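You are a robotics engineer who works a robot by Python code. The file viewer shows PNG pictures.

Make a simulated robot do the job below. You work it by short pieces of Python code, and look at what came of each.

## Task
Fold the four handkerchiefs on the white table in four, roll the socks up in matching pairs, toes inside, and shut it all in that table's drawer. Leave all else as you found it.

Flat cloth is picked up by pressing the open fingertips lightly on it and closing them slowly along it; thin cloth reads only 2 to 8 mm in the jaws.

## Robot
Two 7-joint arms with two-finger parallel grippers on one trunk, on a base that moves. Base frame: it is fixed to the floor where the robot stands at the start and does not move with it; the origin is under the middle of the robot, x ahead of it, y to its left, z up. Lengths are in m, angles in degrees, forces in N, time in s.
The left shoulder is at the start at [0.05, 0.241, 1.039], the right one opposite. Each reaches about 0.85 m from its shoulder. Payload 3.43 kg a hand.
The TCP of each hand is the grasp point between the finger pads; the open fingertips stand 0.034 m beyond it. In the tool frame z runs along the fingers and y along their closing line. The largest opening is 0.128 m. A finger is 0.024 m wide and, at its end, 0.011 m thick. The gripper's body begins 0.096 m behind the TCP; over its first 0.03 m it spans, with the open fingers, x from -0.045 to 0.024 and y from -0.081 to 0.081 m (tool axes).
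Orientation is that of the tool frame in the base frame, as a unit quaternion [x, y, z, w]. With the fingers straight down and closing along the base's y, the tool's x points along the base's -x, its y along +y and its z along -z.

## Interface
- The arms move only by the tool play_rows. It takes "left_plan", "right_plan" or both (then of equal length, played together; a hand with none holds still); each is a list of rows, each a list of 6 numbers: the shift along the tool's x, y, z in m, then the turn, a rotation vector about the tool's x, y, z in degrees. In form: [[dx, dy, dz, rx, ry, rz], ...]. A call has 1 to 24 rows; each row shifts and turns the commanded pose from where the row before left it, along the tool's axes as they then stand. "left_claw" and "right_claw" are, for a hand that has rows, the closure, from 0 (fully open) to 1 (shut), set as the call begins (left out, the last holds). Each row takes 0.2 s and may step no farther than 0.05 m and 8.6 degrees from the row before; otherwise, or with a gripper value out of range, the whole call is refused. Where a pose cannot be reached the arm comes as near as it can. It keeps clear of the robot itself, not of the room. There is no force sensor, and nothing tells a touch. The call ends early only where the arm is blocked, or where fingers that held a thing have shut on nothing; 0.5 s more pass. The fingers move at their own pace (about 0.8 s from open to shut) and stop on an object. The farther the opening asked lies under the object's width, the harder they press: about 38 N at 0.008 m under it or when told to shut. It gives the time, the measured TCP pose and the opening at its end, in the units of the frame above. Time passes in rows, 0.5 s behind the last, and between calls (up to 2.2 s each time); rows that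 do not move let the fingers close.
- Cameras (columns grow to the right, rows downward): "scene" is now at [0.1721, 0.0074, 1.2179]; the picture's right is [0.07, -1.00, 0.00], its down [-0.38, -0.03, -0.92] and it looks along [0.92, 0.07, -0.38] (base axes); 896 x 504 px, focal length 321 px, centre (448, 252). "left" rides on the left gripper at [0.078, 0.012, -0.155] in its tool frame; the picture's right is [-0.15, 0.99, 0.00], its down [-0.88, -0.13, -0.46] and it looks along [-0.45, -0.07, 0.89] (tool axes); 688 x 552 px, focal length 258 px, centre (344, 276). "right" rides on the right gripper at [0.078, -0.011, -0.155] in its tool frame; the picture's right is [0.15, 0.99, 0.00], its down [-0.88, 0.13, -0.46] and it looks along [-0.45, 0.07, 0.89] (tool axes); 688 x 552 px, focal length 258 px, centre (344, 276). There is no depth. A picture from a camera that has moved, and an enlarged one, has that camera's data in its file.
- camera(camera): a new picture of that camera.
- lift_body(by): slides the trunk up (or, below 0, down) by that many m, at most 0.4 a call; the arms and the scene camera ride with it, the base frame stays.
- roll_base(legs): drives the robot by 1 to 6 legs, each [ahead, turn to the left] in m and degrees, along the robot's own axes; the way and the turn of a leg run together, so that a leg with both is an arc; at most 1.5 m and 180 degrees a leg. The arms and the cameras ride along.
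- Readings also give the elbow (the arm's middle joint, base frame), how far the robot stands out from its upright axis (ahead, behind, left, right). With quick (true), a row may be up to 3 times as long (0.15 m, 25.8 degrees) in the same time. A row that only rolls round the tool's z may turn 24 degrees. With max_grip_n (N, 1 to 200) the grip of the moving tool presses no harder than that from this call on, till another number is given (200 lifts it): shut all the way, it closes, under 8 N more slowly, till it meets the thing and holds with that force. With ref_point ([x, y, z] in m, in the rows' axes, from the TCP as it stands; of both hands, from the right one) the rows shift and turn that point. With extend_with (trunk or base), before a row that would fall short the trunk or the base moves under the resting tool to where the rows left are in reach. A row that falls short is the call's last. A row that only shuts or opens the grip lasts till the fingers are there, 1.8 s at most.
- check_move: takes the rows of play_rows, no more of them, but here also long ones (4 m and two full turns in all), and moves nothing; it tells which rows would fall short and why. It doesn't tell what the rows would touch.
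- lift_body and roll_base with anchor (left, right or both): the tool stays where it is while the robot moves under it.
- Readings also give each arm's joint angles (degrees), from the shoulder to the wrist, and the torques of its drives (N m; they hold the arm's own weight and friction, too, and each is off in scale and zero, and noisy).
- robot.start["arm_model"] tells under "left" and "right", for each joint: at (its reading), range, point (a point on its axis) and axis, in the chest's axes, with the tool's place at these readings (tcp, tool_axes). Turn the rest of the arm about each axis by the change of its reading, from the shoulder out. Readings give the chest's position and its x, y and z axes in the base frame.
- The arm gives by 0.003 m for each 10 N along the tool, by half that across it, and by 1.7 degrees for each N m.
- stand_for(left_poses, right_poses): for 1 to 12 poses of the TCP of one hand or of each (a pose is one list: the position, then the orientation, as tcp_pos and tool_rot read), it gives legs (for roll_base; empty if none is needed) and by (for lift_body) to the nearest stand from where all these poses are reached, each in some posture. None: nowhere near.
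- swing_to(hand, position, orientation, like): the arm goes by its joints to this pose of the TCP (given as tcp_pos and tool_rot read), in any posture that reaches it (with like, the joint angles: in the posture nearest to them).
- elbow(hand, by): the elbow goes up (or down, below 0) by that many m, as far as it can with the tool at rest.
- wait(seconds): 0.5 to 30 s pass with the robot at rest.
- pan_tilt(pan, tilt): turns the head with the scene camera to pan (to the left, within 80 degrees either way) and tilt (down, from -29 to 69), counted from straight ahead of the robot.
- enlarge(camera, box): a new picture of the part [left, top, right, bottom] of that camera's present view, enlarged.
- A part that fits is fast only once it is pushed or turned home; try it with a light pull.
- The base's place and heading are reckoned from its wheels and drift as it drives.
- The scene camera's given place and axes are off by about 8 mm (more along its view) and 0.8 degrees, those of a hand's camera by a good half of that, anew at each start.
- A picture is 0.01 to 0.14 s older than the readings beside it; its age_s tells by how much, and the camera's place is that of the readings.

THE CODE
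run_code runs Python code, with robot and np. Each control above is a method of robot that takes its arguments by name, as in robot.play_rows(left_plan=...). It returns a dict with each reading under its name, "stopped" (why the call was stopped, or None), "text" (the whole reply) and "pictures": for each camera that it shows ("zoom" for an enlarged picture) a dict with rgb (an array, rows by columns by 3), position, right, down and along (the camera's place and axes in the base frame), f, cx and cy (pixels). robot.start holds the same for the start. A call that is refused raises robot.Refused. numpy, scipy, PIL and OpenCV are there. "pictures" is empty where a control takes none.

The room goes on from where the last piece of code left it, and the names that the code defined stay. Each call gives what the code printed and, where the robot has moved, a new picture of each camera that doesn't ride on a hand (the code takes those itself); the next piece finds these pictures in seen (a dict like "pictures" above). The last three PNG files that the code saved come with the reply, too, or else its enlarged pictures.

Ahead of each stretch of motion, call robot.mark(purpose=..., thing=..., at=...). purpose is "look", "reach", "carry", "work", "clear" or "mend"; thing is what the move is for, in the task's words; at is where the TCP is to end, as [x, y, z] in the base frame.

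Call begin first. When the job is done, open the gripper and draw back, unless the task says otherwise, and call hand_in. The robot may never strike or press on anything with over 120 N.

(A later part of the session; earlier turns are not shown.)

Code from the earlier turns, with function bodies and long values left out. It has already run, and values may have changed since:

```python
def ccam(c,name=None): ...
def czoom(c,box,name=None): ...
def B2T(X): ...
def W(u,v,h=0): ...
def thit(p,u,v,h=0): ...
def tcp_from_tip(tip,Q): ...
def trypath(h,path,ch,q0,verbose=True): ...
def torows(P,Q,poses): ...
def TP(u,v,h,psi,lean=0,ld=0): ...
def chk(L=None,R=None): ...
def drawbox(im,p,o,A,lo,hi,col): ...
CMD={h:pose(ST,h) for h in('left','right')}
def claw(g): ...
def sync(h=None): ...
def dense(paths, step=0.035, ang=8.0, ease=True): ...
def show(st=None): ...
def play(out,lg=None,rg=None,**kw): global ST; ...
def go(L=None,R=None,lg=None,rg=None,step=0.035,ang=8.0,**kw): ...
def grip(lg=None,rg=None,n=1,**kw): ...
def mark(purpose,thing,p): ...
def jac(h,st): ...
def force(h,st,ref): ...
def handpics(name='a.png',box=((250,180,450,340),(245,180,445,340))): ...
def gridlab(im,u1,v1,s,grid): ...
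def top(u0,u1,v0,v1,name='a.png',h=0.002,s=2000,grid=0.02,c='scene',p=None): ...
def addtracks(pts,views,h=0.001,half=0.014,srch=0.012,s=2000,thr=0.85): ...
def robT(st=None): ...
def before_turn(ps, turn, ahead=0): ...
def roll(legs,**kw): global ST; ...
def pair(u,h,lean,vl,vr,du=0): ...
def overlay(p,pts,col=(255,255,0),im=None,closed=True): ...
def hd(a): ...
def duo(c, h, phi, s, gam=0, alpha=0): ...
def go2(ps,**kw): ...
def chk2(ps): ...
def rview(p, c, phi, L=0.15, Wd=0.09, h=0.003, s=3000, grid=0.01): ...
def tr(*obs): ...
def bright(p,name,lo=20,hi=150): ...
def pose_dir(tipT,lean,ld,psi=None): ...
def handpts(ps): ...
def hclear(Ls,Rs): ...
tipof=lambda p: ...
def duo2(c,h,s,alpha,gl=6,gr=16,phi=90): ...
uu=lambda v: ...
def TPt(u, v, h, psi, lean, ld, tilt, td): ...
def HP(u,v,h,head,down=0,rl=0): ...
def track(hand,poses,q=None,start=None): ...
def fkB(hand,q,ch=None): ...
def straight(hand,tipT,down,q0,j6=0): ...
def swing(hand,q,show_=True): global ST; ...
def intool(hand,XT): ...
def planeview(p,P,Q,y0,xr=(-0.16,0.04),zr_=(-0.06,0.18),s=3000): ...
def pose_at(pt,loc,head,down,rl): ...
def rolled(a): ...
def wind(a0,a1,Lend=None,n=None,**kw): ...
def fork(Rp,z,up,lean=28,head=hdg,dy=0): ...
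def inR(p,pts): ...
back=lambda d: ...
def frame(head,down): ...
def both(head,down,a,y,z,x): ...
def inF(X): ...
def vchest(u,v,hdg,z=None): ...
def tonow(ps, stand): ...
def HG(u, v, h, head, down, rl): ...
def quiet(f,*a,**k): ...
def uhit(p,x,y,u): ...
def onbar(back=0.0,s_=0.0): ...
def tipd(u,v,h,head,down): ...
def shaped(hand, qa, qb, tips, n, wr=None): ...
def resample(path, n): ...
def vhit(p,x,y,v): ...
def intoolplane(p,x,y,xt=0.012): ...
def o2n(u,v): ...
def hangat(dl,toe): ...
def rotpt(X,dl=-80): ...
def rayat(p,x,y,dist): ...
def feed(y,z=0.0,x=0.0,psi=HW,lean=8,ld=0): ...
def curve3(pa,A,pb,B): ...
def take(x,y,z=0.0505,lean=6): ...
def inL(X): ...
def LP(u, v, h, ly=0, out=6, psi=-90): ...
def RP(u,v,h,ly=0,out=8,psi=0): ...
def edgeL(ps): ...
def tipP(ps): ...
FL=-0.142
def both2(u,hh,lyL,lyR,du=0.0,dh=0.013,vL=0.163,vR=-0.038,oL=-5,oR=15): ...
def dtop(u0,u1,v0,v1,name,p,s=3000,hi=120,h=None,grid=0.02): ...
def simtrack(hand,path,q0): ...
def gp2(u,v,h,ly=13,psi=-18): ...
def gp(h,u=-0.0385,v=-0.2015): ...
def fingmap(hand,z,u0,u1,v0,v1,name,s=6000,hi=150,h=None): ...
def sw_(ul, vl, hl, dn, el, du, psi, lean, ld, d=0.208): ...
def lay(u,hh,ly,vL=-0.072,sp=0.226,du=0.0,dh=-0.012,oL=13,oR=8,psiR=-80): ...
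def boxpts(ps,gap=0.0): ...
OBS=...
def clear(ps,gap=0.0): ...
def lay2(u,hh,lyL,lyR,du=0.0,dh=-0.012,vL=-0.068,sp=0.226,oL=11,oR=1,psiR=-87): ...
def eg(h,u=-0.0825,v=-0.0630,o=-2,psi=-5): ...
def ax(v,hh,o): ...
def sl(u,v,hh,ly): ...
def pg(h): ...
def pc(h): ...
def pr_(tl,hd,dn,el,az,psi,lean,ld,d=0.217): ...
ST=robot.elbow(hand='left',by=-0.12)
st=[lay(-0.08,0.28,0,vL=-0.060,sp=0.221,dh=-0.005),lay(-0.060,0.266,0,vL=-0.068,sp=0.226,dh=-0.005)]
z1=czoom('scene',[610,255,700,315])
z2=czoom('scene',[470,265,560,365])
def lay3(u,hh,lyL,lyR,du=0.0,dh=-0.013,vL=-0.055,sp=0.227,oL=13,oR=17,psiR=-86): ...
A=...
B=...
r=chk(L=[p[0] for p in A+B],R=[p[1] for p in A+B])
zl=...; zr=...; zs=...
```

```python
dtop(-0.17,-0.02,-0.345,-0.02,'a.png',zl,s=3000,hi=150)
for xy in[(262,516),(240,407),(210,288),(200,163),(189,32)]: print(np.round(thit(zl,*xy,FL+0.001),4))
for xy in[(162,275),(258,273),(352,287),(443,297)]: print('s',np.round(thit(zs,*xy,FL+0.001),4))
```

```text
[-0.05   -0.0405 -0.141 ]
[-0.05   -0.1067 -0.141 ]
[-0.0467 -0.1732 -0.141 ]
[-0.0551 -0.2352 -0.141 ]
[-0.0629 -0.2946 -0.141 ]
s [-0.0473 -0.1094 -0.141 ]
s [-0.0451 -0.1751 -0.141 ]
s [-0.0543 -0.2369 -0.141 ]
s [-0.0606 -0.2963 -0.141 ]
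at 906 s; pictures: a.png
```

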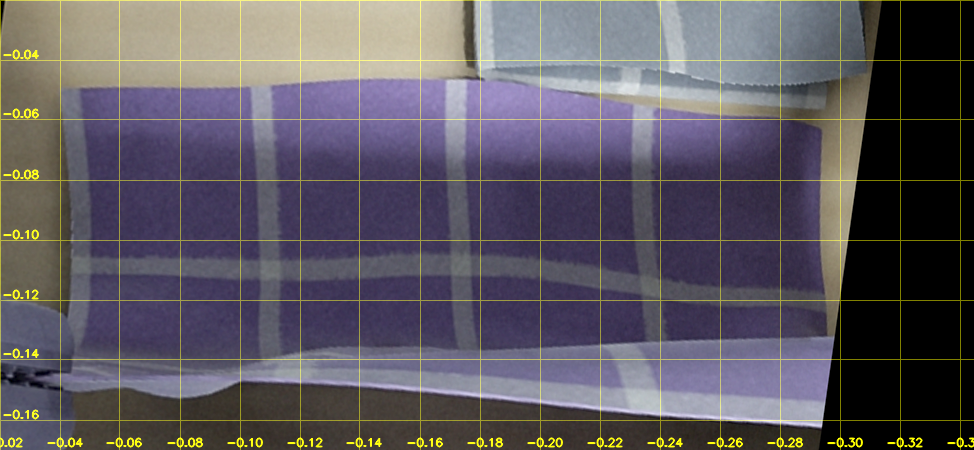

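```python
B=[lay3(-0.174,0.126,-4,-5,dh=-0.009,du=-0.005),lay3(-0.150,0.096,1,-1,oR=16,du=-0.008,dh=-0.009),lay3(-0.117,0.062,5,1,dh=-0.009,du=-0.012,oR=15),lay3(-0.092,0.036,9,3,dh=-0.006,du=-0.016,oR=14,oL=12)]
for p in B: print(clear(p[0],0.01),clear(p[1],0.01))
r=chk(L=[p[0] for p in B],R=[p[1] for p in B])
if 'fall short' not in r['text']:
    mark('work','purple handkerchief',lay3(-0.073,0.011,12,5,du=-0.02)[1])
    go2(B,step=0.018); show()
    zl=czoom('left',[200,0,480,280]); bright(zl,'a.png',10,170)
    zs=czoom('scene',[470,310,680,425]); bright(zs,'b.png',10,200)
    zr=czoom('right',[200,150,440,360]); bright(zr,'c.png',10,170)
```

```text
{'table': 0.123, 'front': 0.039, 'rwall': 0.28, 'lwall': 0.323} {'table': 0.118, 'front': 0.028, 'rwall': 0.046, 'lwall': 0.615}
{'table': 0.097, 'front': 0.019, 'rwall': 0.277, 'lwall': 0.311} {'table': 0.093, 'front': 0.011, 'rwall': 0.032, 'lwall': 0.612}
{'table': 0.059, 'front': 0.046, 'rwall': 0.258, 'lwall': 0.298} {'table': 0.054, 'front': 0.037, 'rwall': 0.024, 'lwall': 0.601}
{'table': 0.034, 'front': 0.026, 'rwall': 0.24, 'lwall': 0.293} {'table': 0.029, 'front': 0.031, 'rwall': 0.02, 'lwall': 0.594}
every row is in reach
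STOPPED stopped in row 6 (right hand): the arm was blocked; the commanded pose is now the measured one
left tip [-0.1566 -0.0522 -0.0417] gap 0.0017 err mm [-59.5  -1.1  64.7] q [103, 1, -126, 108, -91, 40, 15] tq [9.89, -0.33, 5.77, 2.28]
right tip [-0.1623 -0.2824 -0.0234] gap 0.0017 err mm [-50.9  -5.1  88.4] q [96, 82, -120, 122, -87, 62, 122] tq [4.16, -1.19, 2.43, 1.73]
t 907.2 stopped stopped in row 6 (right hand): the arm was blocked; the commanded pose is now the measured one chest z 1.185
Traceback (most recent call last):
  File "code395", line 6, in <module>
    go2(B,step=0.018); show()
    ~~~^^^^^^^^^^^^^^
  File "code52", line 13, in go2
    def go2(ps,**kw): return go([p[0] for p in ps],[p[1] for p in ps],**kw)
                             ~~^^^^^^^^^^^^^^^^^^^^^^^^^^^^^^^^^^^^^^^^^^^^
  File "code17", line 49, in go
    return play(dense(paths,step,ang),lg,rg,**kw)
  File "code17", line 43, in play
    print('STOPPED',ST['stopped']); show(); sync(); raise RuntimeError(ST['stopped'])
                                                    ^^^^^^^^^^^^^^^^^^^^^^^^^^^^^^^^^
RuntimeError: stopped in row 6 (right hand): the arm was blocked; the commanded pose is now the measured one
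at 908 s; pictures: scene
```

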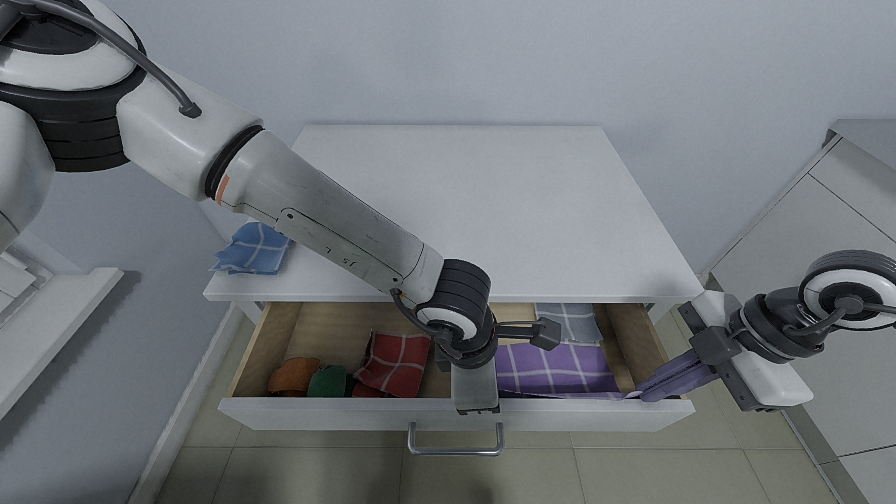

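```python
print(ST['text'][:1500])
zs=czoom('scene',[560,320,740,440]); bright(zs,'a.png',10,230)
pr=ccam('right'); bright(pr,'b.png',10,200)
pl=ccam('left'); bright(pl,'c.png',10,200)
```

```text
time_s: 907.2
left_tcp_pos: [0.6542, 0.1405, 0.8295]
left_tool_rot: [0.729, -0.675, 0.082, 0.075]
left_finger_gap: 0.0017
left_joint angles: [102.7, 0.7, -125.9, 107.5, -91.4, 40.0, 15.0]
left_joint torques: [9.89, -0.33, 5.77, 2.28, 0.85, -0.62, 0.09]
left_elbow: [0.662, 0.431, 1.242]
right_tcp_pos: [0.6682, -0.1061, 0.8473]
right_tool_rot: [0.745, -0.653, -0.113, -0.08]
right_finger_gap: 0.0017
right_joint angles: [96.1, 81.7, -119.5, 121.9, -87.0, 61.8, 122.5]
right_joint torques: [4.16, -1.19, 2.43, 1.73, 0.7, 0.25, -0.11]
right_elbow: [0.476, -0.3579, 1.182]
left joints allow a turn about the tool's z of: [180.0, -160.0]
right joints allow a turn about the tool's z of: [50.0, -290.0]
trunk travel left (down, up): [-0.361, 0.04]
robot x, y, heading: [0.3218, 0.1836, 3.8]
stands out: [0.41, 0.28, 0.3, 0.61]
chest position: [0.3237, 0.178, 1.185]
chest axes: [[0.9974, 0.0716, 0.0004], [-0.0716, 0.9974, -0.0002], [-0.0004, 0.0002, 1.0]]
head pan, tilt: [-0.1, 48.0]
stopped in row 6 (right hand): the arm was blocked; the commanded pose is now the measured one
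at 908 s; pictures: a.png, b.png, c.png
```

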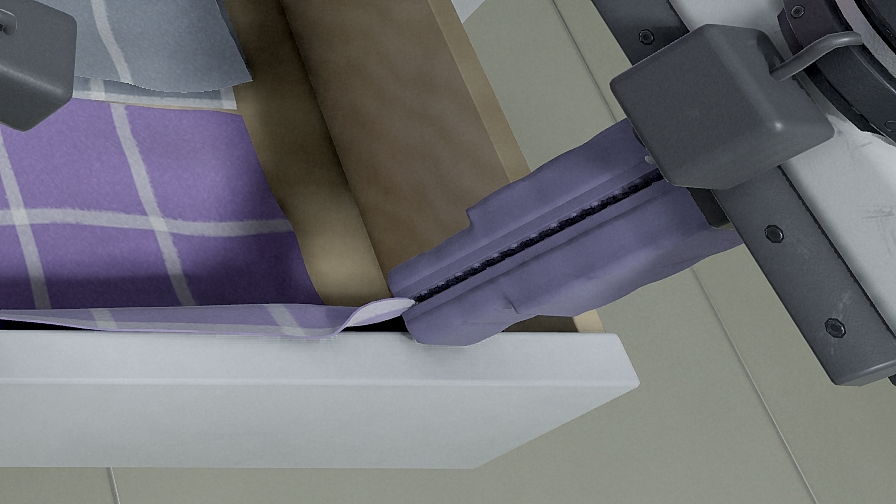

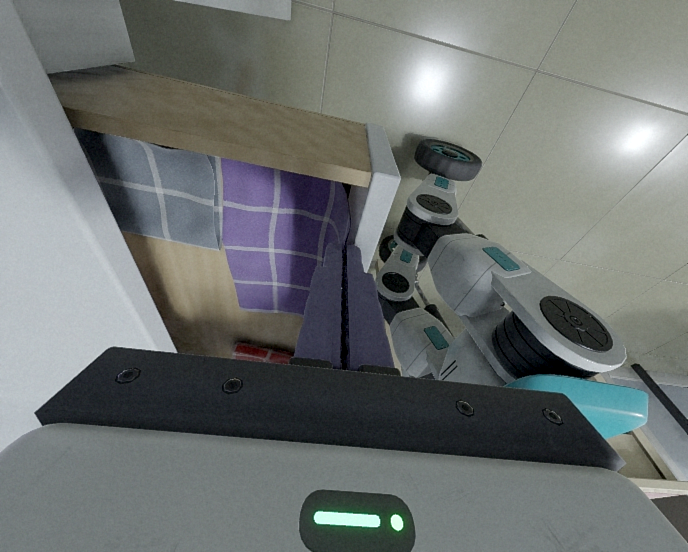

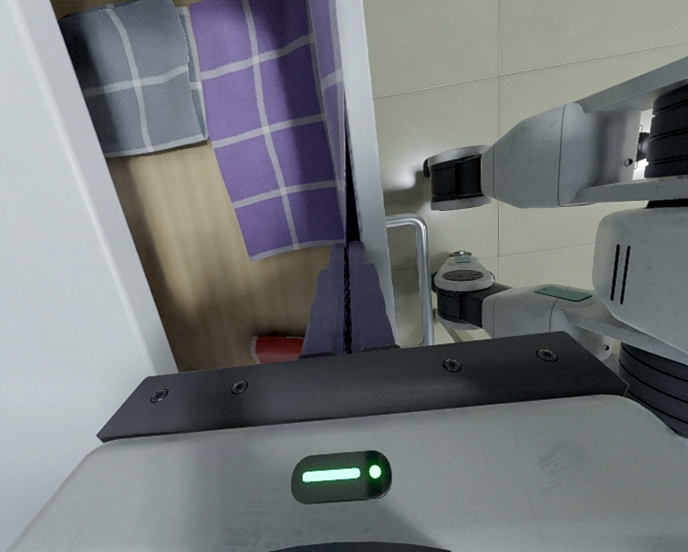

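```python
def boxpts(ps,gap=0.0):
    P,Q=ps; g=np.array(np.meshgrid(np.linspace(-0.045,0.024,8),np.linspace(-0.081,0.081,17),np.linspace(-0.096,-0.17,8))).reshape(3,-1).T
    c=np.array(np.meshgrid(np.linspace(0.055,0.105,4),np.linspace(-0.035,0.035,4),np.linspace(-0.135,-0.185,4))).reshape(3,-1).T
    b=np.array(np.meshgrid(np.linspace(-0.075,-0.04,4),np.linspace(-0.03,0.03,4),np.linspace(-0.13,-0.19,4))).reshape(3,-1).T
    f=np.array(np.meshgrid([-0.014,0.014],[-gap/2-0.022,gap/2+0.022],np.linspace(0.012,-0.096,16))).reshape(3,-1).T
    t=np.array(np.meshgrid([-0.012,0.012],[-gap/2-0.012,gap/2+0.012],np.linspace(0.034,0.012,5))).reshape(3,-1).T
    X=P+Q.apply(np.vstack([g,c,b,f,t])); return np.array([B2T(x) for x in X])
zs2=czoom('scene',[470,310,720,440]); bright(zs2,'a.png',10,230)
for xy in[(300,331),(617,335)]: print('panel inner top',np.round(thit(zs,*xy,-0.027),4))
for xy in[(300,381),(638,384)]: print('panel outer top',np.round(thit(zs,*xy,-0.027),4))
for xy in[(120,105),(242,114)]: print('far edge',np.round(thit(zs,*xy,FL+0.001),4))
for xy in[(249,260),(228,199),(212,141),(201,76)]: print('L far edge',np.round(thit(pl,*xy,FL+0.001),4))
tr((zs,617,335),(pr,368,125)); tr((zs,638,384),(pr,386,126))
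```

```text
panel inner top [-0.1688 -0.2376 -0.027 ]
panel inner top [-0.169  -0.3503 -0.027 ]
panel outer top [-0.1854 -0.2321 -0.027 ]
panel outer top [-0.1851 -0.3497 -0.027 ]
far edge [-0.0295 -0.2411 -0.141 ]
far edge [-0.0335 -0.2993 -0.141 ]
L far edge [-0.034  -0.0451 -0.141 ]
L far edge [-0.0264 -0.1173 -0.141 ]
L far edge [-0.0242 -0.1782 -0.141 ]
L far edge [-0.0291 -0.2384 -0.141 ]
[-0.1613 -0.3689 -0.0528] [[0.6, 0.7], [-0.4, 0.1]]
[-0.1752 -0.3707 -0.0575] [[-4.6, -4.7], [2.9, -0.7]]
at 908 s; pictures: a.png
```

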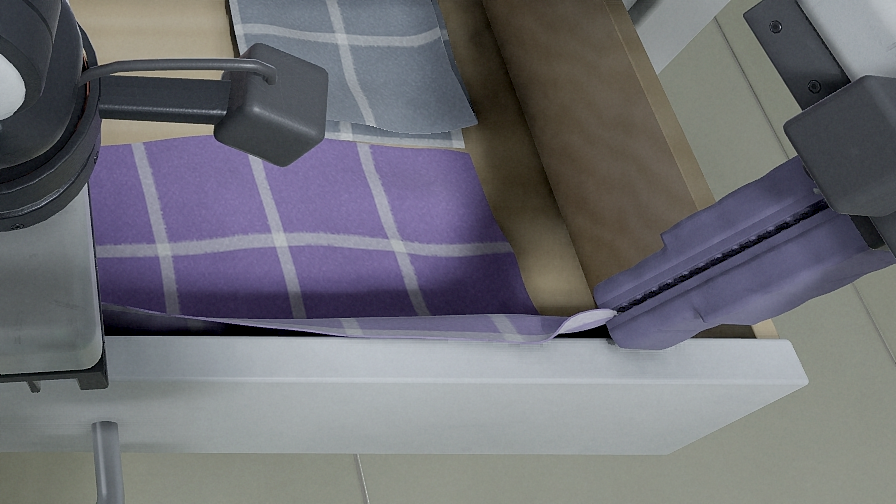

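```python
def shiftp(p,d): return (p[0]+(W(*d)-W(0,0,0)),p[1])
L0,R0=CMD['left'],CMD['right']
Ls=[shiftp(L0,(0.002,0,0)),shiftp(L0,(0.002,0,-0.003)),shiftp(L0,(0.001,0,-0.004)),shiftp(L0,(-0.004,0,-0.004)),shiftp(L0,(-0.010,0,-0.004)),shiftp(L0,(-0.016,0,-0.004)),shiftp(L0,(-0.021,0,-0.004)),shiftp(L0,(-0.023,0,-0.004))]
Rs=[shiftp(R0,(0,0.001,0.006)),shiftp(R0,(0.008,0.002,0.009)),shiftp(R0,(0.014,0.002,0.008)),shiftp(R0,(0.013,0.002,0.007)),shiftp(R0,(0.008,0.002,0.007)),shiftp(R0,(0.003,0.002,0.007)),shiftp(R0,(-0.002,0.002,0.007)),shiftp(R0,(-0.004,0.002,0.007))]
print([round(float(np.linalg.norm(tipof(a)-tipof(b))),4) for a,b in zip([L0]+Ls,[R0]+Rs)])
```

```text
[0.231, 0.2307, 0.2302, 0.2304, 0.2304, 0.2304, 0.2305, 0.2305, 0.2305]
at 908 s; pictures: none, as the robot has not moved
```

```python
Rs=[shiftp(p,(0,0.002,0)) for p in Rs]
r=chk(L=Ls,R=Rs)
mark('mend','drawer',Ls[-1])
play({'left':Ls,'right':Rs}); show()
zs=czoom('scene',[470,310,720,450]); bright(zs,'a.png',10,230)
pl=ccam('left'); bright(pl,'b.png',10,200)
```

```text
every row is in reach
left tip [-0.1776 -0.0525 -0.0418] gap 0.0017 err mm [ 1.9 -0.   3.8] q [102, 0, -126, 111, -96, 39, 22] tq [6.46, -2.11, 4.43, 4.08]
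right tip [-0.1692 -0.2791 -0.019 ] gap 0.0017 err mm [-2.9 -1.1 -2.7] q [95, 83, -119, 124, -88, 62, 123] tq [7.34, -0.42, 5.1, 0.58]
t 910.7 stopped None chest z 1.1902
at 911 s; pictures: scene, a.png, b.png
```

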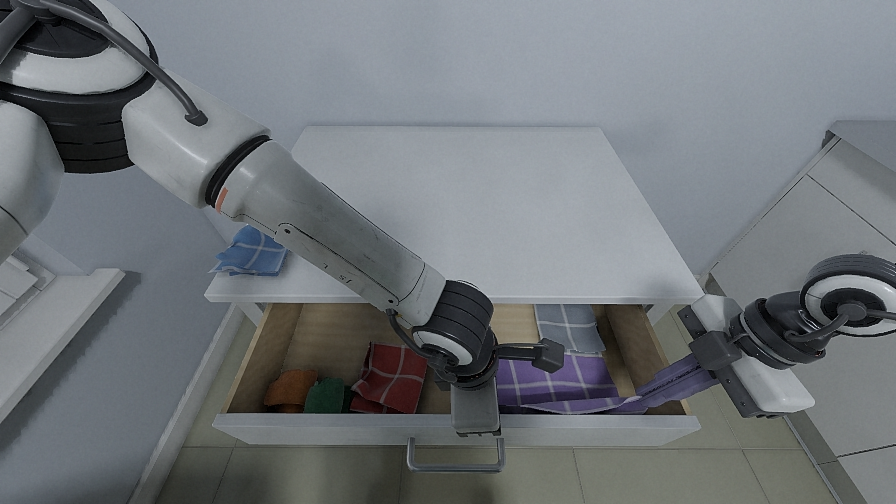

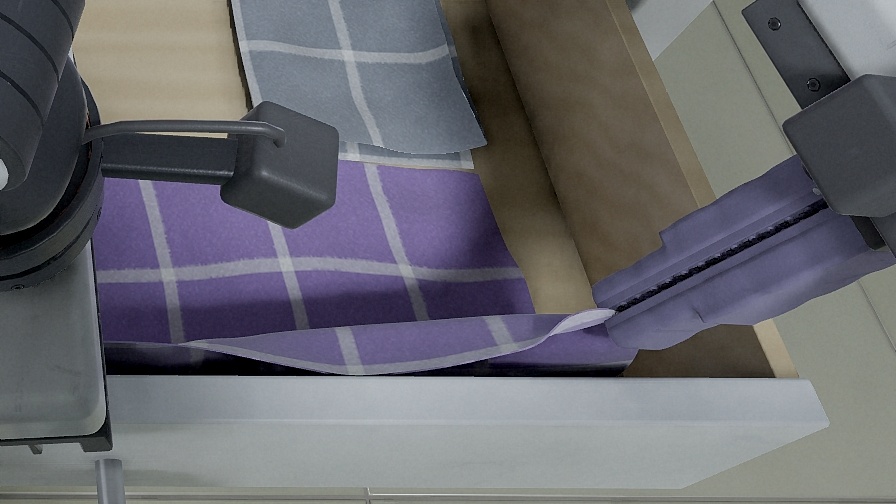

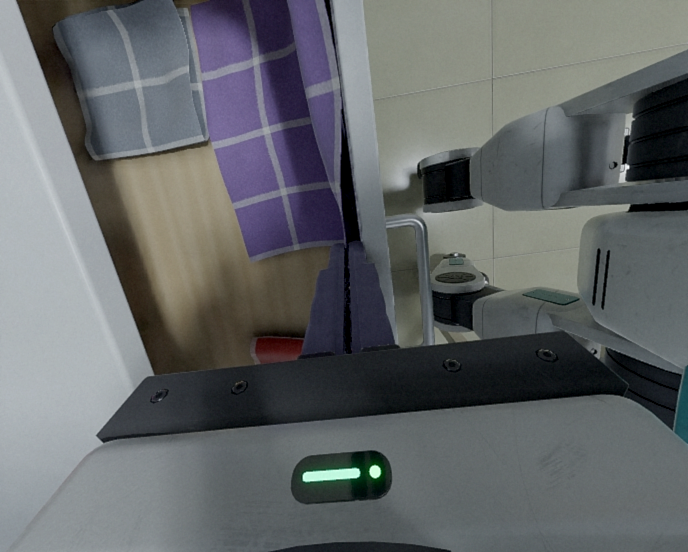

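```python
print('panel',np.round(thit(zs,400,377,-0.027),4),np.round(thit(zs,400,422,-0.027),4))
for xy in[(372,164),(476,173)]: print('far edge',np.round(thit(zs,*xy,FL+0.001),4))
for xy in[(249,260),(228,199),(212,141),(201,76)]: print('L far edge',np.round(thit(pl,*xy,FL+0.001),4))
OBS['front']=([-0.208,-0.37,-0.16],[-0.190,0.37,-0.026])
B=[lay3(-0.160,0.101,1,-3,oR=16,du=0.002,dh=0.016,sp=0.225),lay3(-0.138,0.086,3,0,oR=16,du=-0.003,dh=0.003,sp=0.226),lay3(-0.115,0.062,5,1,dh=-0.005,du=-0.008,oR=15),lay3(-0.092,0.036,9,4,dh=-0.005,du=-0.010,oR=14,oL=12)]
o=dense({'left':[CMD['left']]+[p[0] for p in B],'right':[CMD['right']]+[p[1] for p in B]},0.015,8)
for a,b in zip(o['left'],o['right']): print(clear(a),clear(b),round(float(np.linalg.norm(tipof(a)-tipof(b))),4))
r=chk(L=[p[0] for p in B],R=[p[1] for p in B])
```

```text
panel [-0.1905 -0.1835 -0.027 ] [-0.2071 -0.1791 -0.027 ]
far edge [-0.0501 -0.241  -0.141 ]
far edge [-0.0547 -0.2981 -0.141 ]
L far edge [-0.0549 -0.046  -0.141 ]
L far edge [-0.0471 -0.1182 -0.141 ]
L far edge [-0.0447 -0.1792 -0.141 ]
L far edge [-0.0495 -0.2397 -0.141 ]
{'table': 0.111, 'front': 0.003, 'rwall': 0.273, 'lwall': 0.313} {'table': 0.115, 'front': 0.018, 'rwall': 0.047, 'lwall': 0.606} 0.2262
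{'table': 0.104, 'front': 0.013, 'rwall': 0.272, 'lwall': 0.313} {'table': 0.106, 'front': 0.021, 'rwall': 0.042, 'lwall': 0.607} 0.2253
{'table': 0.095, 'front': 0.022, 'rwall': 0.272, 'lwall': 0.309} {'table': 0.095, 'front': 0.022, 'rwall': 0.037, 'lwall': 0.607} 0.2256
{'table': 0.085, 'front': 0.03, 'rwall': 0.271, 'lwall': 0.306} {'table': 0.083, 'front': 0.027, 'rwall': 0.034, 'lwall': 0.608} 0.2261
{'table': 0.075, 'front': 0.037, 'rwall': 0.266, 'lwall': 0.303} {'table': 0.071, 'front': 0.033, 'rwall': 0.03, 'lwall': 0.607} 0.2267
{'table': 0.064, 'front': 0.044, 'rwall': 0.261, 'lwall': 0.299} {'table': 0.059, 'front': 0.04, 'rwall': 0.027, 'lwall': 0.604} 0.2271
{'table': 0.053, 'front': 0.049, 'rwall': 0.254, 'lwall': 0.297} {'table': 0.047, 'front': 0.046, 'rwall': 0.024, 'lwall': 0.6} 0.2274
{'table': 0.044, 'front': 0.037, 'rwall': 0.247, 'lwall': 0.295} {'table': 0.037, 'front': 0.04, 'rwall': 0.022, 'lwall': 0.597} 0.2275
{'table': 0.034, 'front': 0.024, 'rwall': 0.24, 'lwall': 0.293} {'table': 0.027, 'front': 0.028, 'rwall': 0.02, 'lwall': 0.594} 0.2273
every row is in reach
at 911 s; pictures: scene
```

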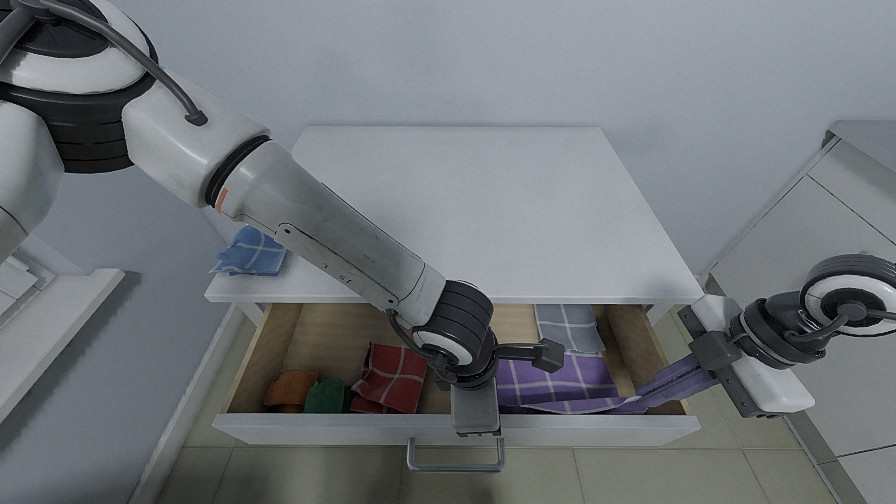

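```python
mark('work','purple handkerchief',lay3(-0.075,0.011,12,5,du=-0.012)[1])
play(o); show()
zl=czoom('left',[200,0,480,280]); bright(zl,'a.png',10,170)
zs=czoom('scene',[470,310,680,425]); bright(zs,'b.png',10,200)
zr=czoom('right',[200,150,440,360]); bright(zr,'c.png',10,170)
```

```text
left tip [-0.0969 -0.0553 -0.1056] gap 0.0017 err mm [-4.4 -0.5  0.5] q [90, 0, -128, 96, -109, 42, 16] tq [12.64, -0.89, 5.02, 0.25]
right tip [-0.1043 -0.2818 -0.1133] gap 0.0017 err mm [-2.3 -0.1 -2.3] q [85, 68, -124, 108, -95, 41, 123] tq [9.55, 0.53, 4.58, 0.84]
t 913.2 stopped None chest z 1.1896
at 913 s; pictures: scene, a.png, b.png, c.png
```

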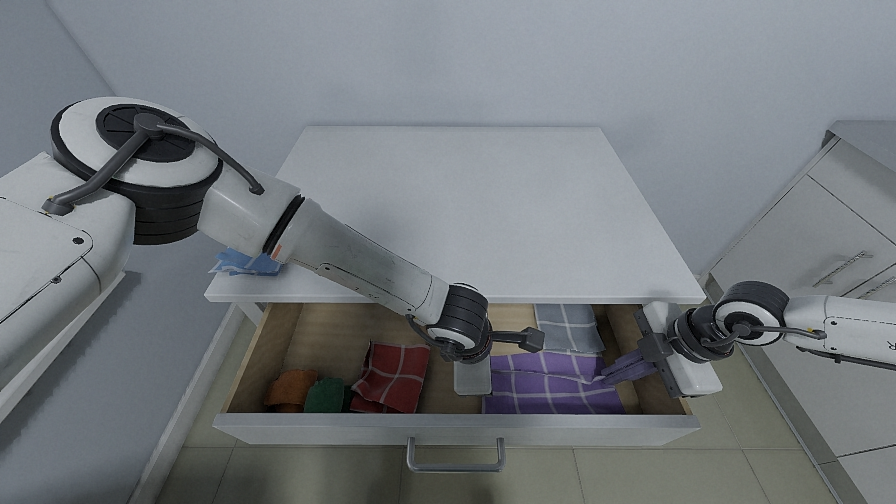

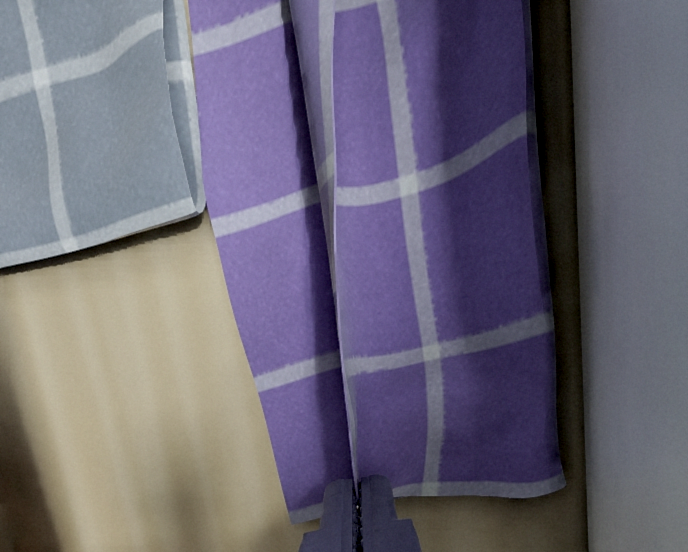

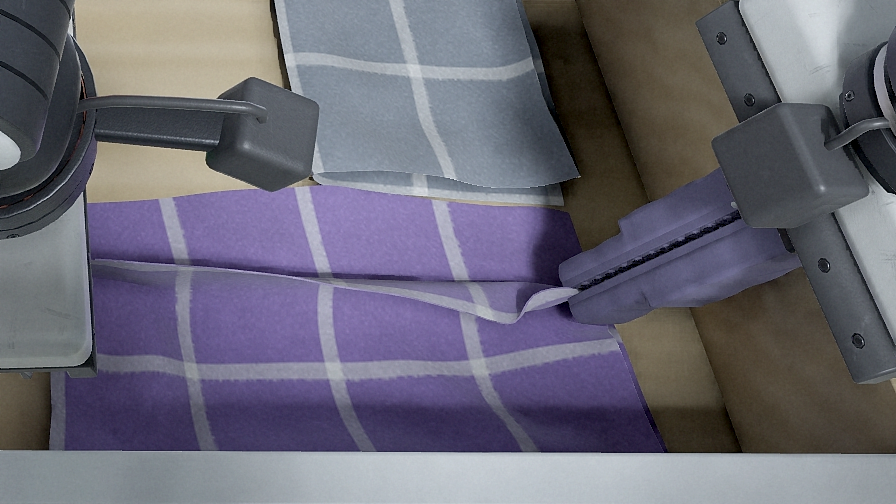

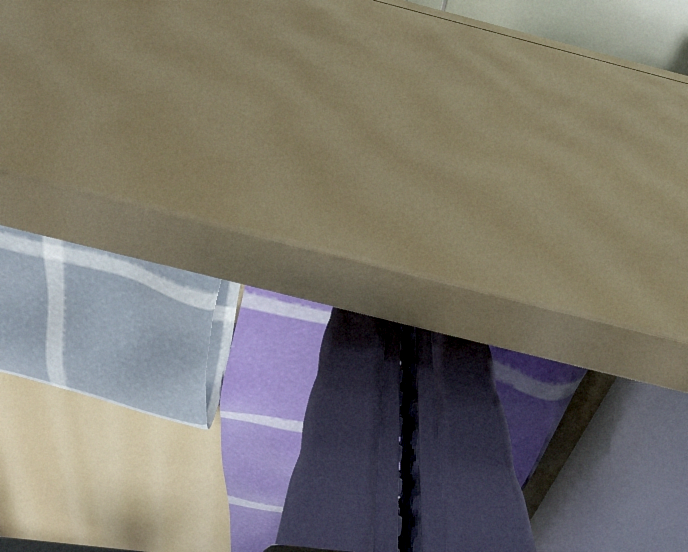

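```python
sync()
tr((zl,431,352),(zs,192,371)); tr((zl,407,186),(zs,333,371)); 
print('right stripe',np.round(thit(zs,481,367,FL+0.003),4),np.round(thit(zs,614,345,FL+0.003),4),np.round(thit(zs,614,345,FL+0.010),4))
print('left stripe',np.round(thit(zl,430,490,FL+0.003),4))
for xy in[(290,522),(257,385),(215,230)]: print('far',np.round(thit(zl,*xy,FL+0.001),4))
print('far',np.round(thit(zs,440,200,FL+0.001),4),np.round(thit(zs,568,211,FL+0.001),4))
print('crease',np.round(thit(zl,565,490,FL+0.004),4),np.round(thit(zl,552,320,FL+0.004),4),np.round(thit(zl,535,122,FL+0.004),4))
```

```text
[-0.1307 -0.1106 -0.1344] [[0.4, -1.3], [-1.2, -0.5]]
[-0.1272 -0.1746 -0.1439] [[-0.0, -0.1], [-0.1, 0.0]]
right stripe [-0.1264 -0.2379 -0.139 ] [-0.1165 -0.299  -0.139 ] [-0.1189 -0.2955 -0.132 ]
left stripe [-0.124  -0.0519 -0.139 ]
far [-0.0548 -0.0434 -0.141 ]
far [-0.0508 -0.1089 -0.141 ]
far [-0.0447 -0.174  -0.141 ]
far [-0.0501 -0.2397 -0.141 ] [-0.0548 -0.2986 -0.141 ]
crease [-0.1814 -0.0455 -0.138 ] [-0.1789 -0.1148 -0.138 ] [-0.1757 -0.1832 -0.138 ]
at 913 s; pictures: none, as the robot has not moved
```

```python
def l4(u,hh,lyL,lyR,du=-0.010,dh=-0.001,oR=12,oL=10): return lay3(u,hh,lyL,lyR,du=du,dh=dh,vL=-0.0545,sp=0.2275,oL=oL,oR=oR)
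C=[l4(-0.083,0.020,10,5,dh=-0.003,oR=13,oL=11),l4(-0.076,0.0115,11,6)]
D=[l4(-0.075,0.012,11.5,6.5),l4(-0.069,0.013,13,7.5),l4(-0.062,0.014,15,9,oR=11),l4(-0.056,0.015,17,10.5,oR=10,du=-0.008,dh=-0.002),l4(-0.052,0.017,18.5,12.5,oR=9,du=-0.004,dh=-0.003),l4(-0.050,0.020,19,14,oR=8,du=0.0,dh=-0.005)]
for p in C+D: print(clear(p[0],0.028),clear(p[1],0.028))
r=chk(L=[p[0] for p in C+D],R=[p[1] for p in C+D])
```

```text
{'table': 0.02, 'front': 0.01, 'rwall': 0.23, 'lwall': 0.292} {'table': 0.016, 'front': 0.016, 'rwall': 0.017, 'lwall': 0.589}
{'table': 0.014, 'front': 0.011, 'rwall': 0.223, 'lwall': 0.294} {'table': 0.011, 'front': 0.014, 'rwall': 0.011, 'lwall': 0.585}
{'table': 0.014, 'front': 0.011, 'rwall': 0.223, 'lwall': 0.294} {'table': 0.011, 'front': 0.014, 'rwall': 0.01, 'lwall': 0.585}
{'table': 0.013, 'front': 0.014, 'rwall': 0.223, 'lwall': 0.294} {'table': 0.008, 'front': 0.018, 'rwall': 0.01, 'lwall': 0.585}
{'table': 0.013, 'front': 0.016, 'rwall': 0.222, 'lwall': 0.293} {'table': 0.008, 'front': 0.021, 'rwall': 0.01, 'lwall': 0.582}
{'table': 0.014, 'front': 0.018, 'rwall': 0.222, 'lwall': 0.293} {'table': 0.009, 'front': 0.024, 'rwall': 0.009, 'lwall': 0.579}
{'table': 0.016, 'front': 0.018, 'rwall': 0.221, 'lwall': 0.293} {'table': 0.012, 'front': 0.026, 'rwall': 0.009, 'lwall': 0.576}
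{'table': 0.019, 'front': 0.02, 'rwall': 0.222, 'lwall': 0.293} {'table': 0.014, 'front': 0.028, 'rwall': 0.011, 'lwall': 0.573}
every row is in reach
at 913 s; pictures: scene
```

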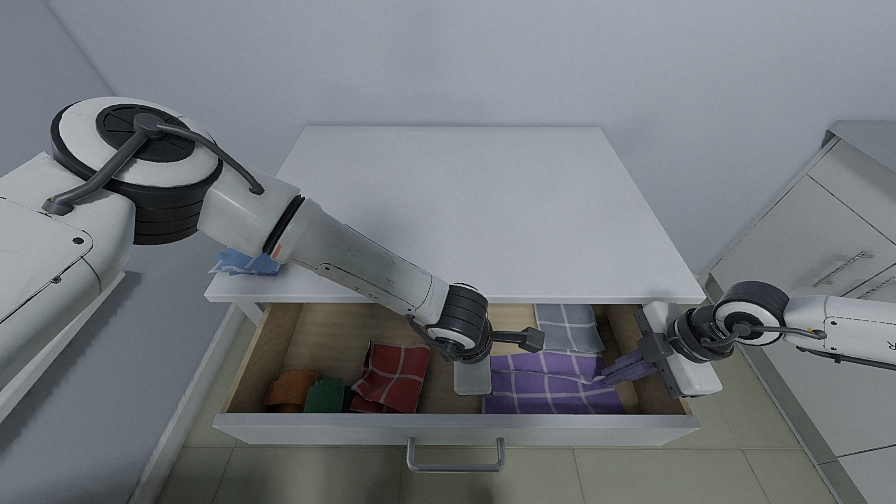

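```python
C=[l4(-0.083,0.020,10,6,dh=-0.003,oR=12,oL=11),l4(-0.076,0.0115,11,7,oR=11)]
D=[l4(-0.075,0.012,11.5,7.5,oR=11),l4(-0.069,0.013,13,9,oR=10.5),l4(-0.062,0.014,15,10.5,oR=10),l4(-0.056,0.015,17,12,oR=9,du=-0.008,dh=-0.002),l4(-0.052,0.017,18.5,13.5,oR=8,du=-0.004,dh=-0.003),l4(-0.050,0.020,19,14.5,oR=7,du=0.0,dh=-0.005)]
go2(C,step=0.010); show()
mark('clear','purple handkerchief',D[-1][1])
play({'left':[p[0] for p in D],'right':[p[1] for p in D]},lg=0.028,rg=0.028); show()
zl=czoom('left',[200,0,480,280]); bright(zl,'a.png',10,170)
zs=czoom('scene',[470,310,680,425]); bright(zs,'b.png',10,200)
```

```text
left tip [-0.0763 -0.0555 -0.1277] gap 0.0017 err mm [-0.3 -0.9  2.7] q [86, -2, -128, 90, -112, 44, 15] tq [10.37, -0.11, 3.43, -0.07]
right tip [-0.0857 -0.2812 -0.1305] gap 0.0017 err mm [0.1 0.8 1. ] q [83, 64, -124, 106, -104, 39, 132] tq [9.28, 0.67, 4.03, 0.27]
t 914.4 stopped None chest z 1.1892
left tip [-0.05   -0.0548 -0.1214] gap 0.0277 err mm [ 0.  -0.3  0.6] q [84, -1, -126, 91, -125, 49, 22] tq [12.5, -0.22, 4.95, 0.51]
right tip [-0.0498 -0.2816 -0.1268] gap 0.0277 err mm [0.1 0.4 0.2] q [81, 62, -122, 107, -120, 40, 145] tq [10.13, 0.8, 5.05, 0.19]
t 916.3 stopped None chest z 1.1901
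at 916 s; pictures: scene, a.png, b.png
```

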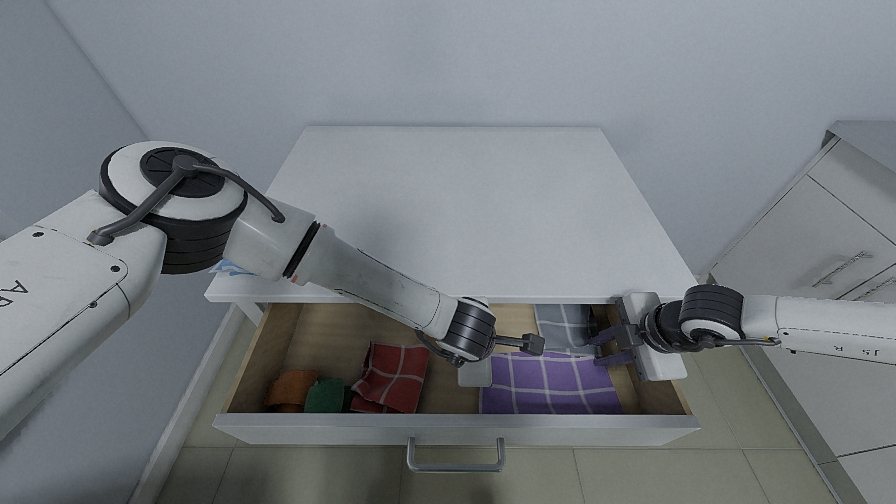

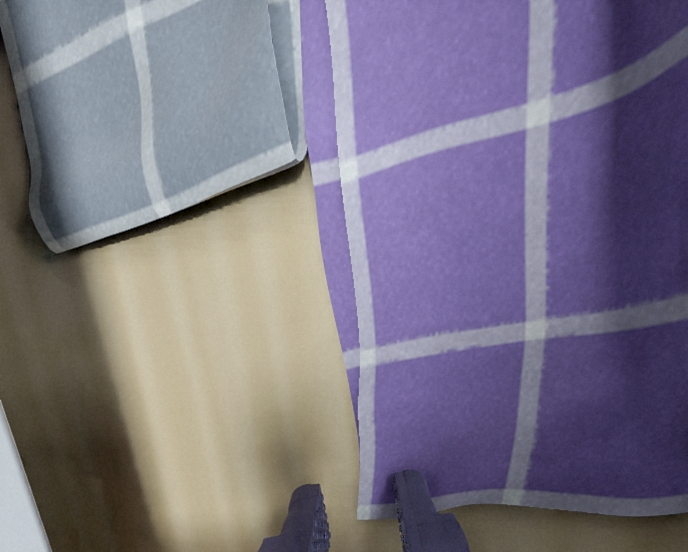

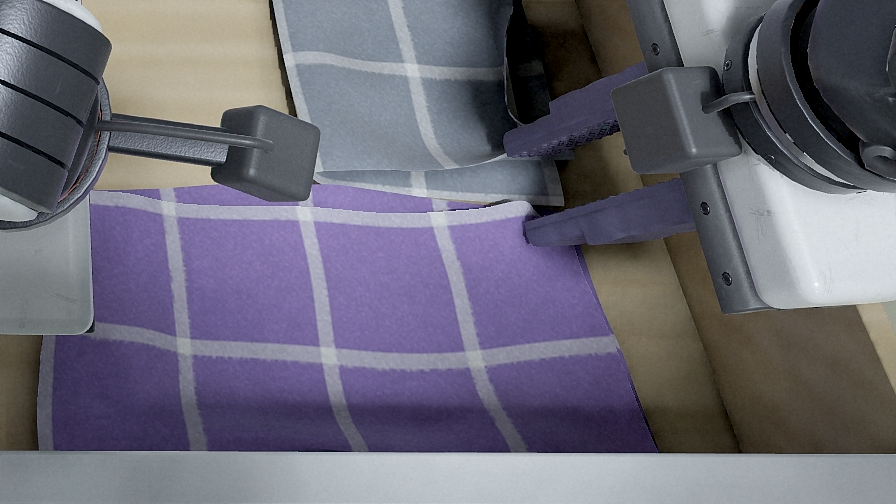

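```python
Lp=[LP(-0.056,-0.053,FL+0.032,19,10),LP(-0.068,-0.03,FL+0.09,15,11),LP(-0.08,0.06,0.03,8,12),LP(-0.05,0.21,0.10,0,12)]
Rp=[RP(-0.063,-0.2815,FL+0.024,13,7,-86),RP(-0.080,-0.275,FL+0.065,9,5,-76),RP(-0.09,-0.255,FL+0.09,5,3,-45),RP(-0.095,-0.22,FL+0.08,2,2,-12)]
o=dense({'left':[CMD['left']]+Lp,'right':[CMD['right']]+Rp},0.01,4)
print(min(min(clear(p,0.028).values()) for p in o['left']),min(min(clear(p,0.028).values()) for p in o['right']))
r=chk(L=Lp,R=Rp); print(min(hclear(Lp,Rp)))
mark('clear','purple handkerchief',Rp[-1])
if 'fall short' not in r['text']:
    go(L=Lp,R=Rp,step=[0.010,0.03,0.04,0.045]); show()
    pr=ccam('right'); bright(pr,'a.png',10,190)
    zs=czoom('scene',[470,295,680,425]); bright(zs,'b.png',10,200)
    zr=czoom('right',[330,90,520,290]); bright(zr,'c.png',10,170)
```

```text
0.019 0.017
every row is in reach
0.138
left tip [-0.0498  0.2091  0.1011] gap 0.0277 err mm [ 0.3 -1.   1.1] q [114, 52, -117, 110, -71, 68, -39] tq [11.41, -3.02, 5.7, -1.08]
right tip [-0.095  -0.2199 -0.0618] gap 0.0277 err mm [-0.1  0.1  0.2] q [94, 52, -124, 116, -103, 59, 78] tq [11.49, 0.01, 5.34, 0.83]
t 919.2 stopped None chest z 1.1889
at 919 s; pictures: scene, a.png, b.png, c.png
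```

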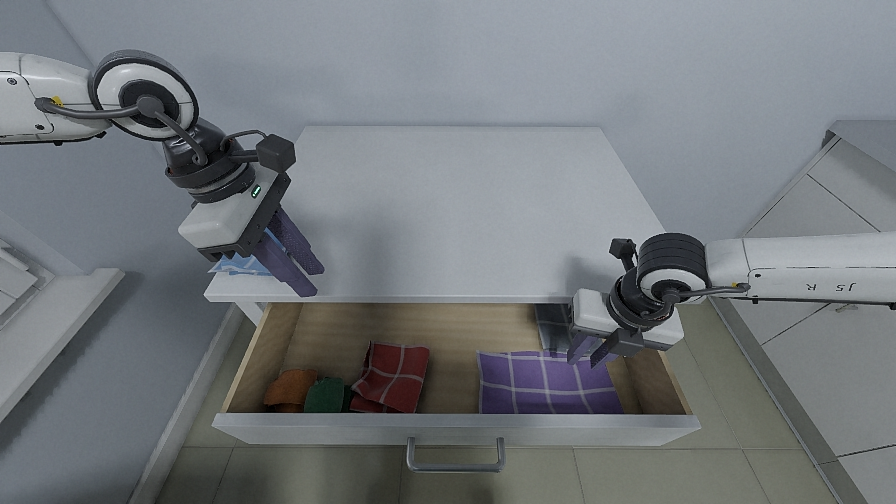

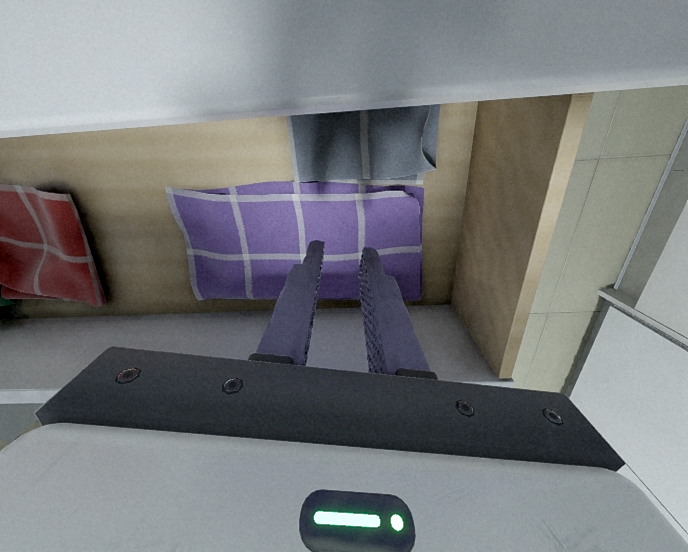

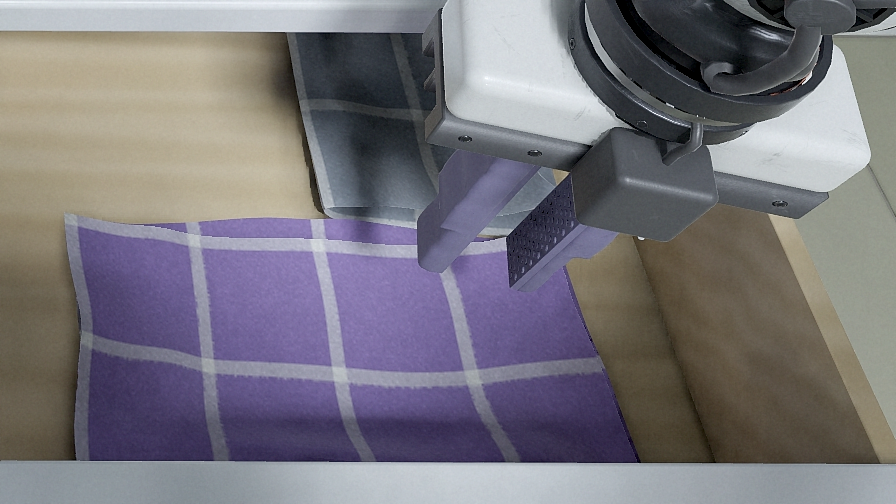

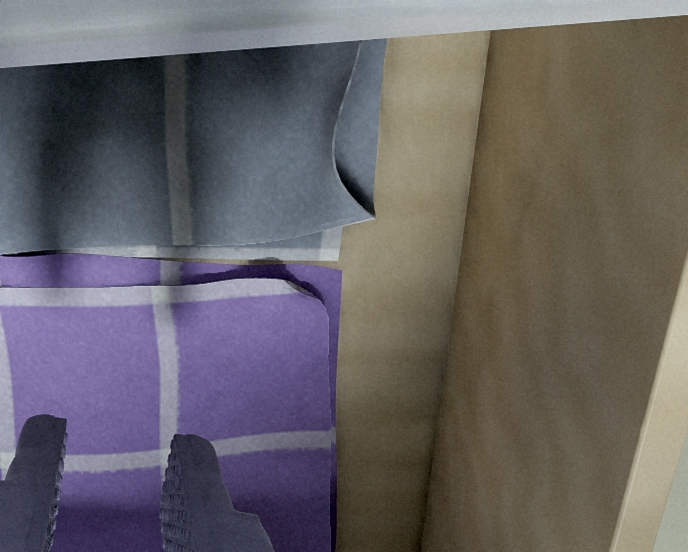

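```python
dtop(-0.20,0.0,-0.345,-0.02,'a.png',pr,s=3000,hi=170)
zr=czoom('right',[150,170,290,320]); bright(zr,'b.png',10,170)
for xy in[(65,214),(78,338),(75,455),(603,364),(340,376)]: print(np.round(thit(zs,*xy,FL+0.002),4))
```

```text
[-0.0422 -0.0447 -0.14  ]
[-0.106  -0.0479 -0.14  ]
[-0.1592 -0.0436 -0.14  ]
[-0.1157 -0.3016 -0.14  ]
[-0.1227 -0.173  -0.14  ]
at 919 s; pictures: a.png, b.png
```

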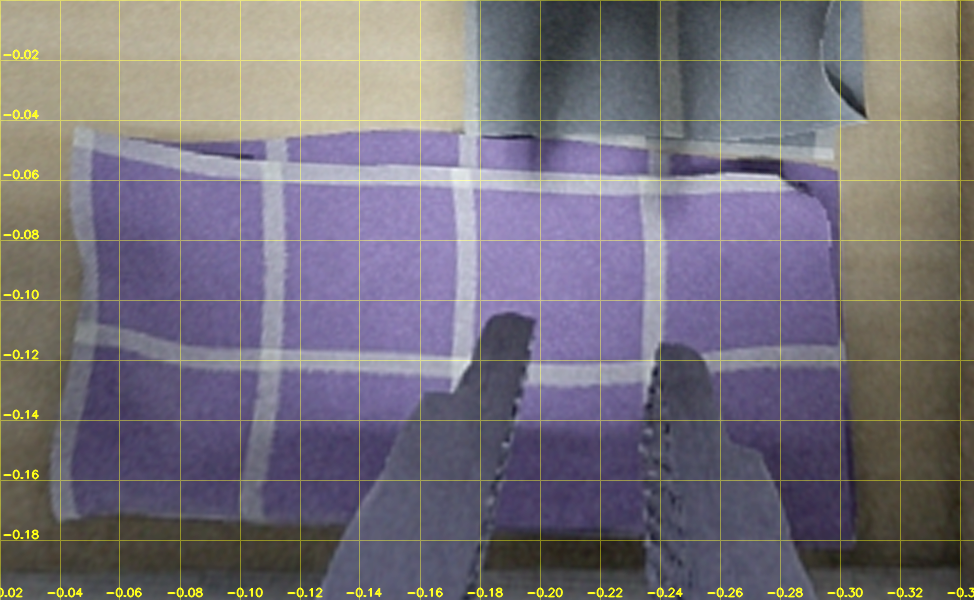

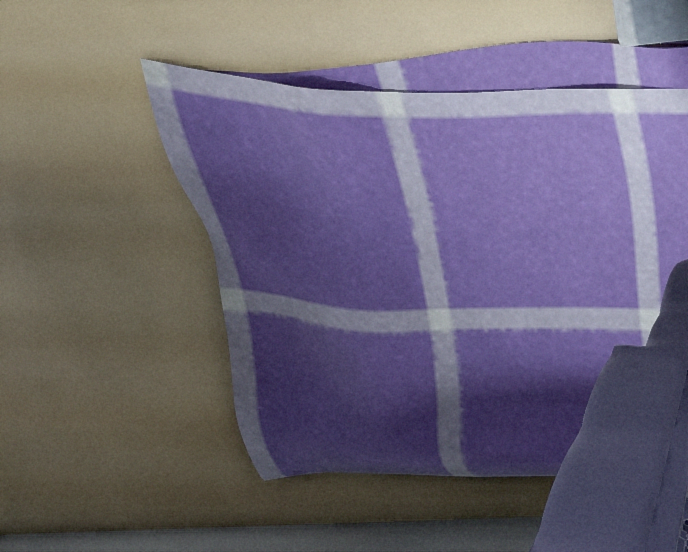

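```python
def eg(h,u=-0.114,v=-0.0595,o=-2,psi=-3): return RP(u,v,h,0,o,psi)
path=[RP(-0.106,-0.13,-0.07,0,0,-7),eg(-0.10,v=-0.066),eg(-0.128),eg(-0.1412)]
print(clear(path[-1],0.039))
r=chk(R=path)
mark('reach','purple handkerchief',path[-1])
go(R=path,rg=0.039,step=[0.04,0.035,0.02,0.007]); show()
zr=czoom('right',[250,150,450,350]); fingmap('right',zr,-0.18,-0.04,-0.12,0.0,'a.png',s=5000)
```

```text
{'table': 0.027, 'front': 0.032, 'rwall': 0.203, 'lwall': 0.311}
every row is in reach
left tip [-0.0502  0.2089  0.1011] gap 0.0277 err mm [-0.2 -1.2  1.1] q [114, 52, -117, 110, -71, 68, -39] tq [10.54, -2.2, 5.26, -1.41]
right tip [-0.1139 -0.0591 -0.1392] gap 0.0386 err mm [0.  0.4 2. ] q [81, 18, -121, 99, -106, 60, 91] tq [12.16, -0.12, 3.99, -0.24]
t 921.1 stopped None chest z 1.1886
at 921 s; pictures: scene, a.png
```

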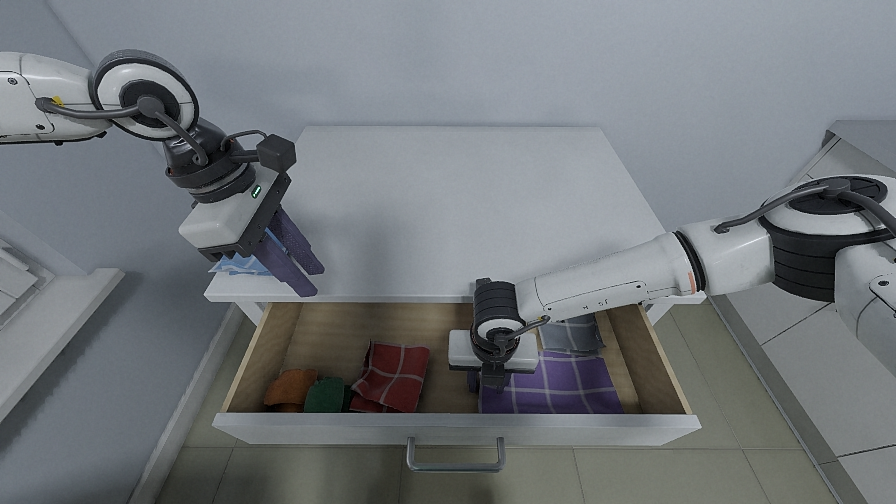

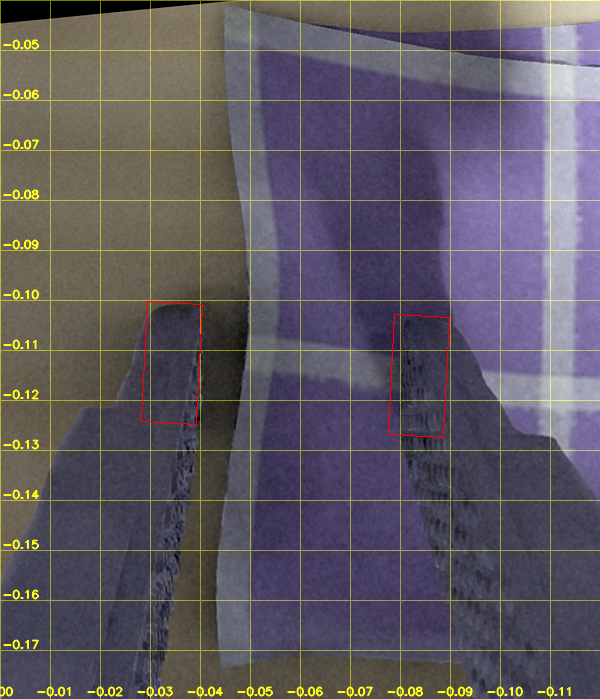

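```python
grip(rg=0.0,n=1,max_grip_n=22); show()
z=czoom('right',[250,130,450,350]); bright(z,'a.png',10,150)
zs=czoom('scene',[450,330,640,425]); bright(zs,'b.png',10,190)
dtop(-0.19,0.0,-0.345,-0.02,'c.png',zs,s=3000,hi=190)
```

```text
left tip [-0.0501  0.2091  0.1008] gap 0.0277 err mm [-0.1 -1.   0.8] q [114, 52, -117, 110, -71, 68, -39] tq [10.6, -2.62, 5.93, -1.29]
right tip [-0.1133 -0.058  -0.1384] gap 0.0109 err mm [0.3 1.5 2.8] q [81, 17, -122, 99, -107, 60, 92] tq [11.48, -0.52, 2.6, 0.18]
t 924.2 stopped None chest z 1.1894
at 924 s; pictures: scene, a.png, b.png, c.png
```

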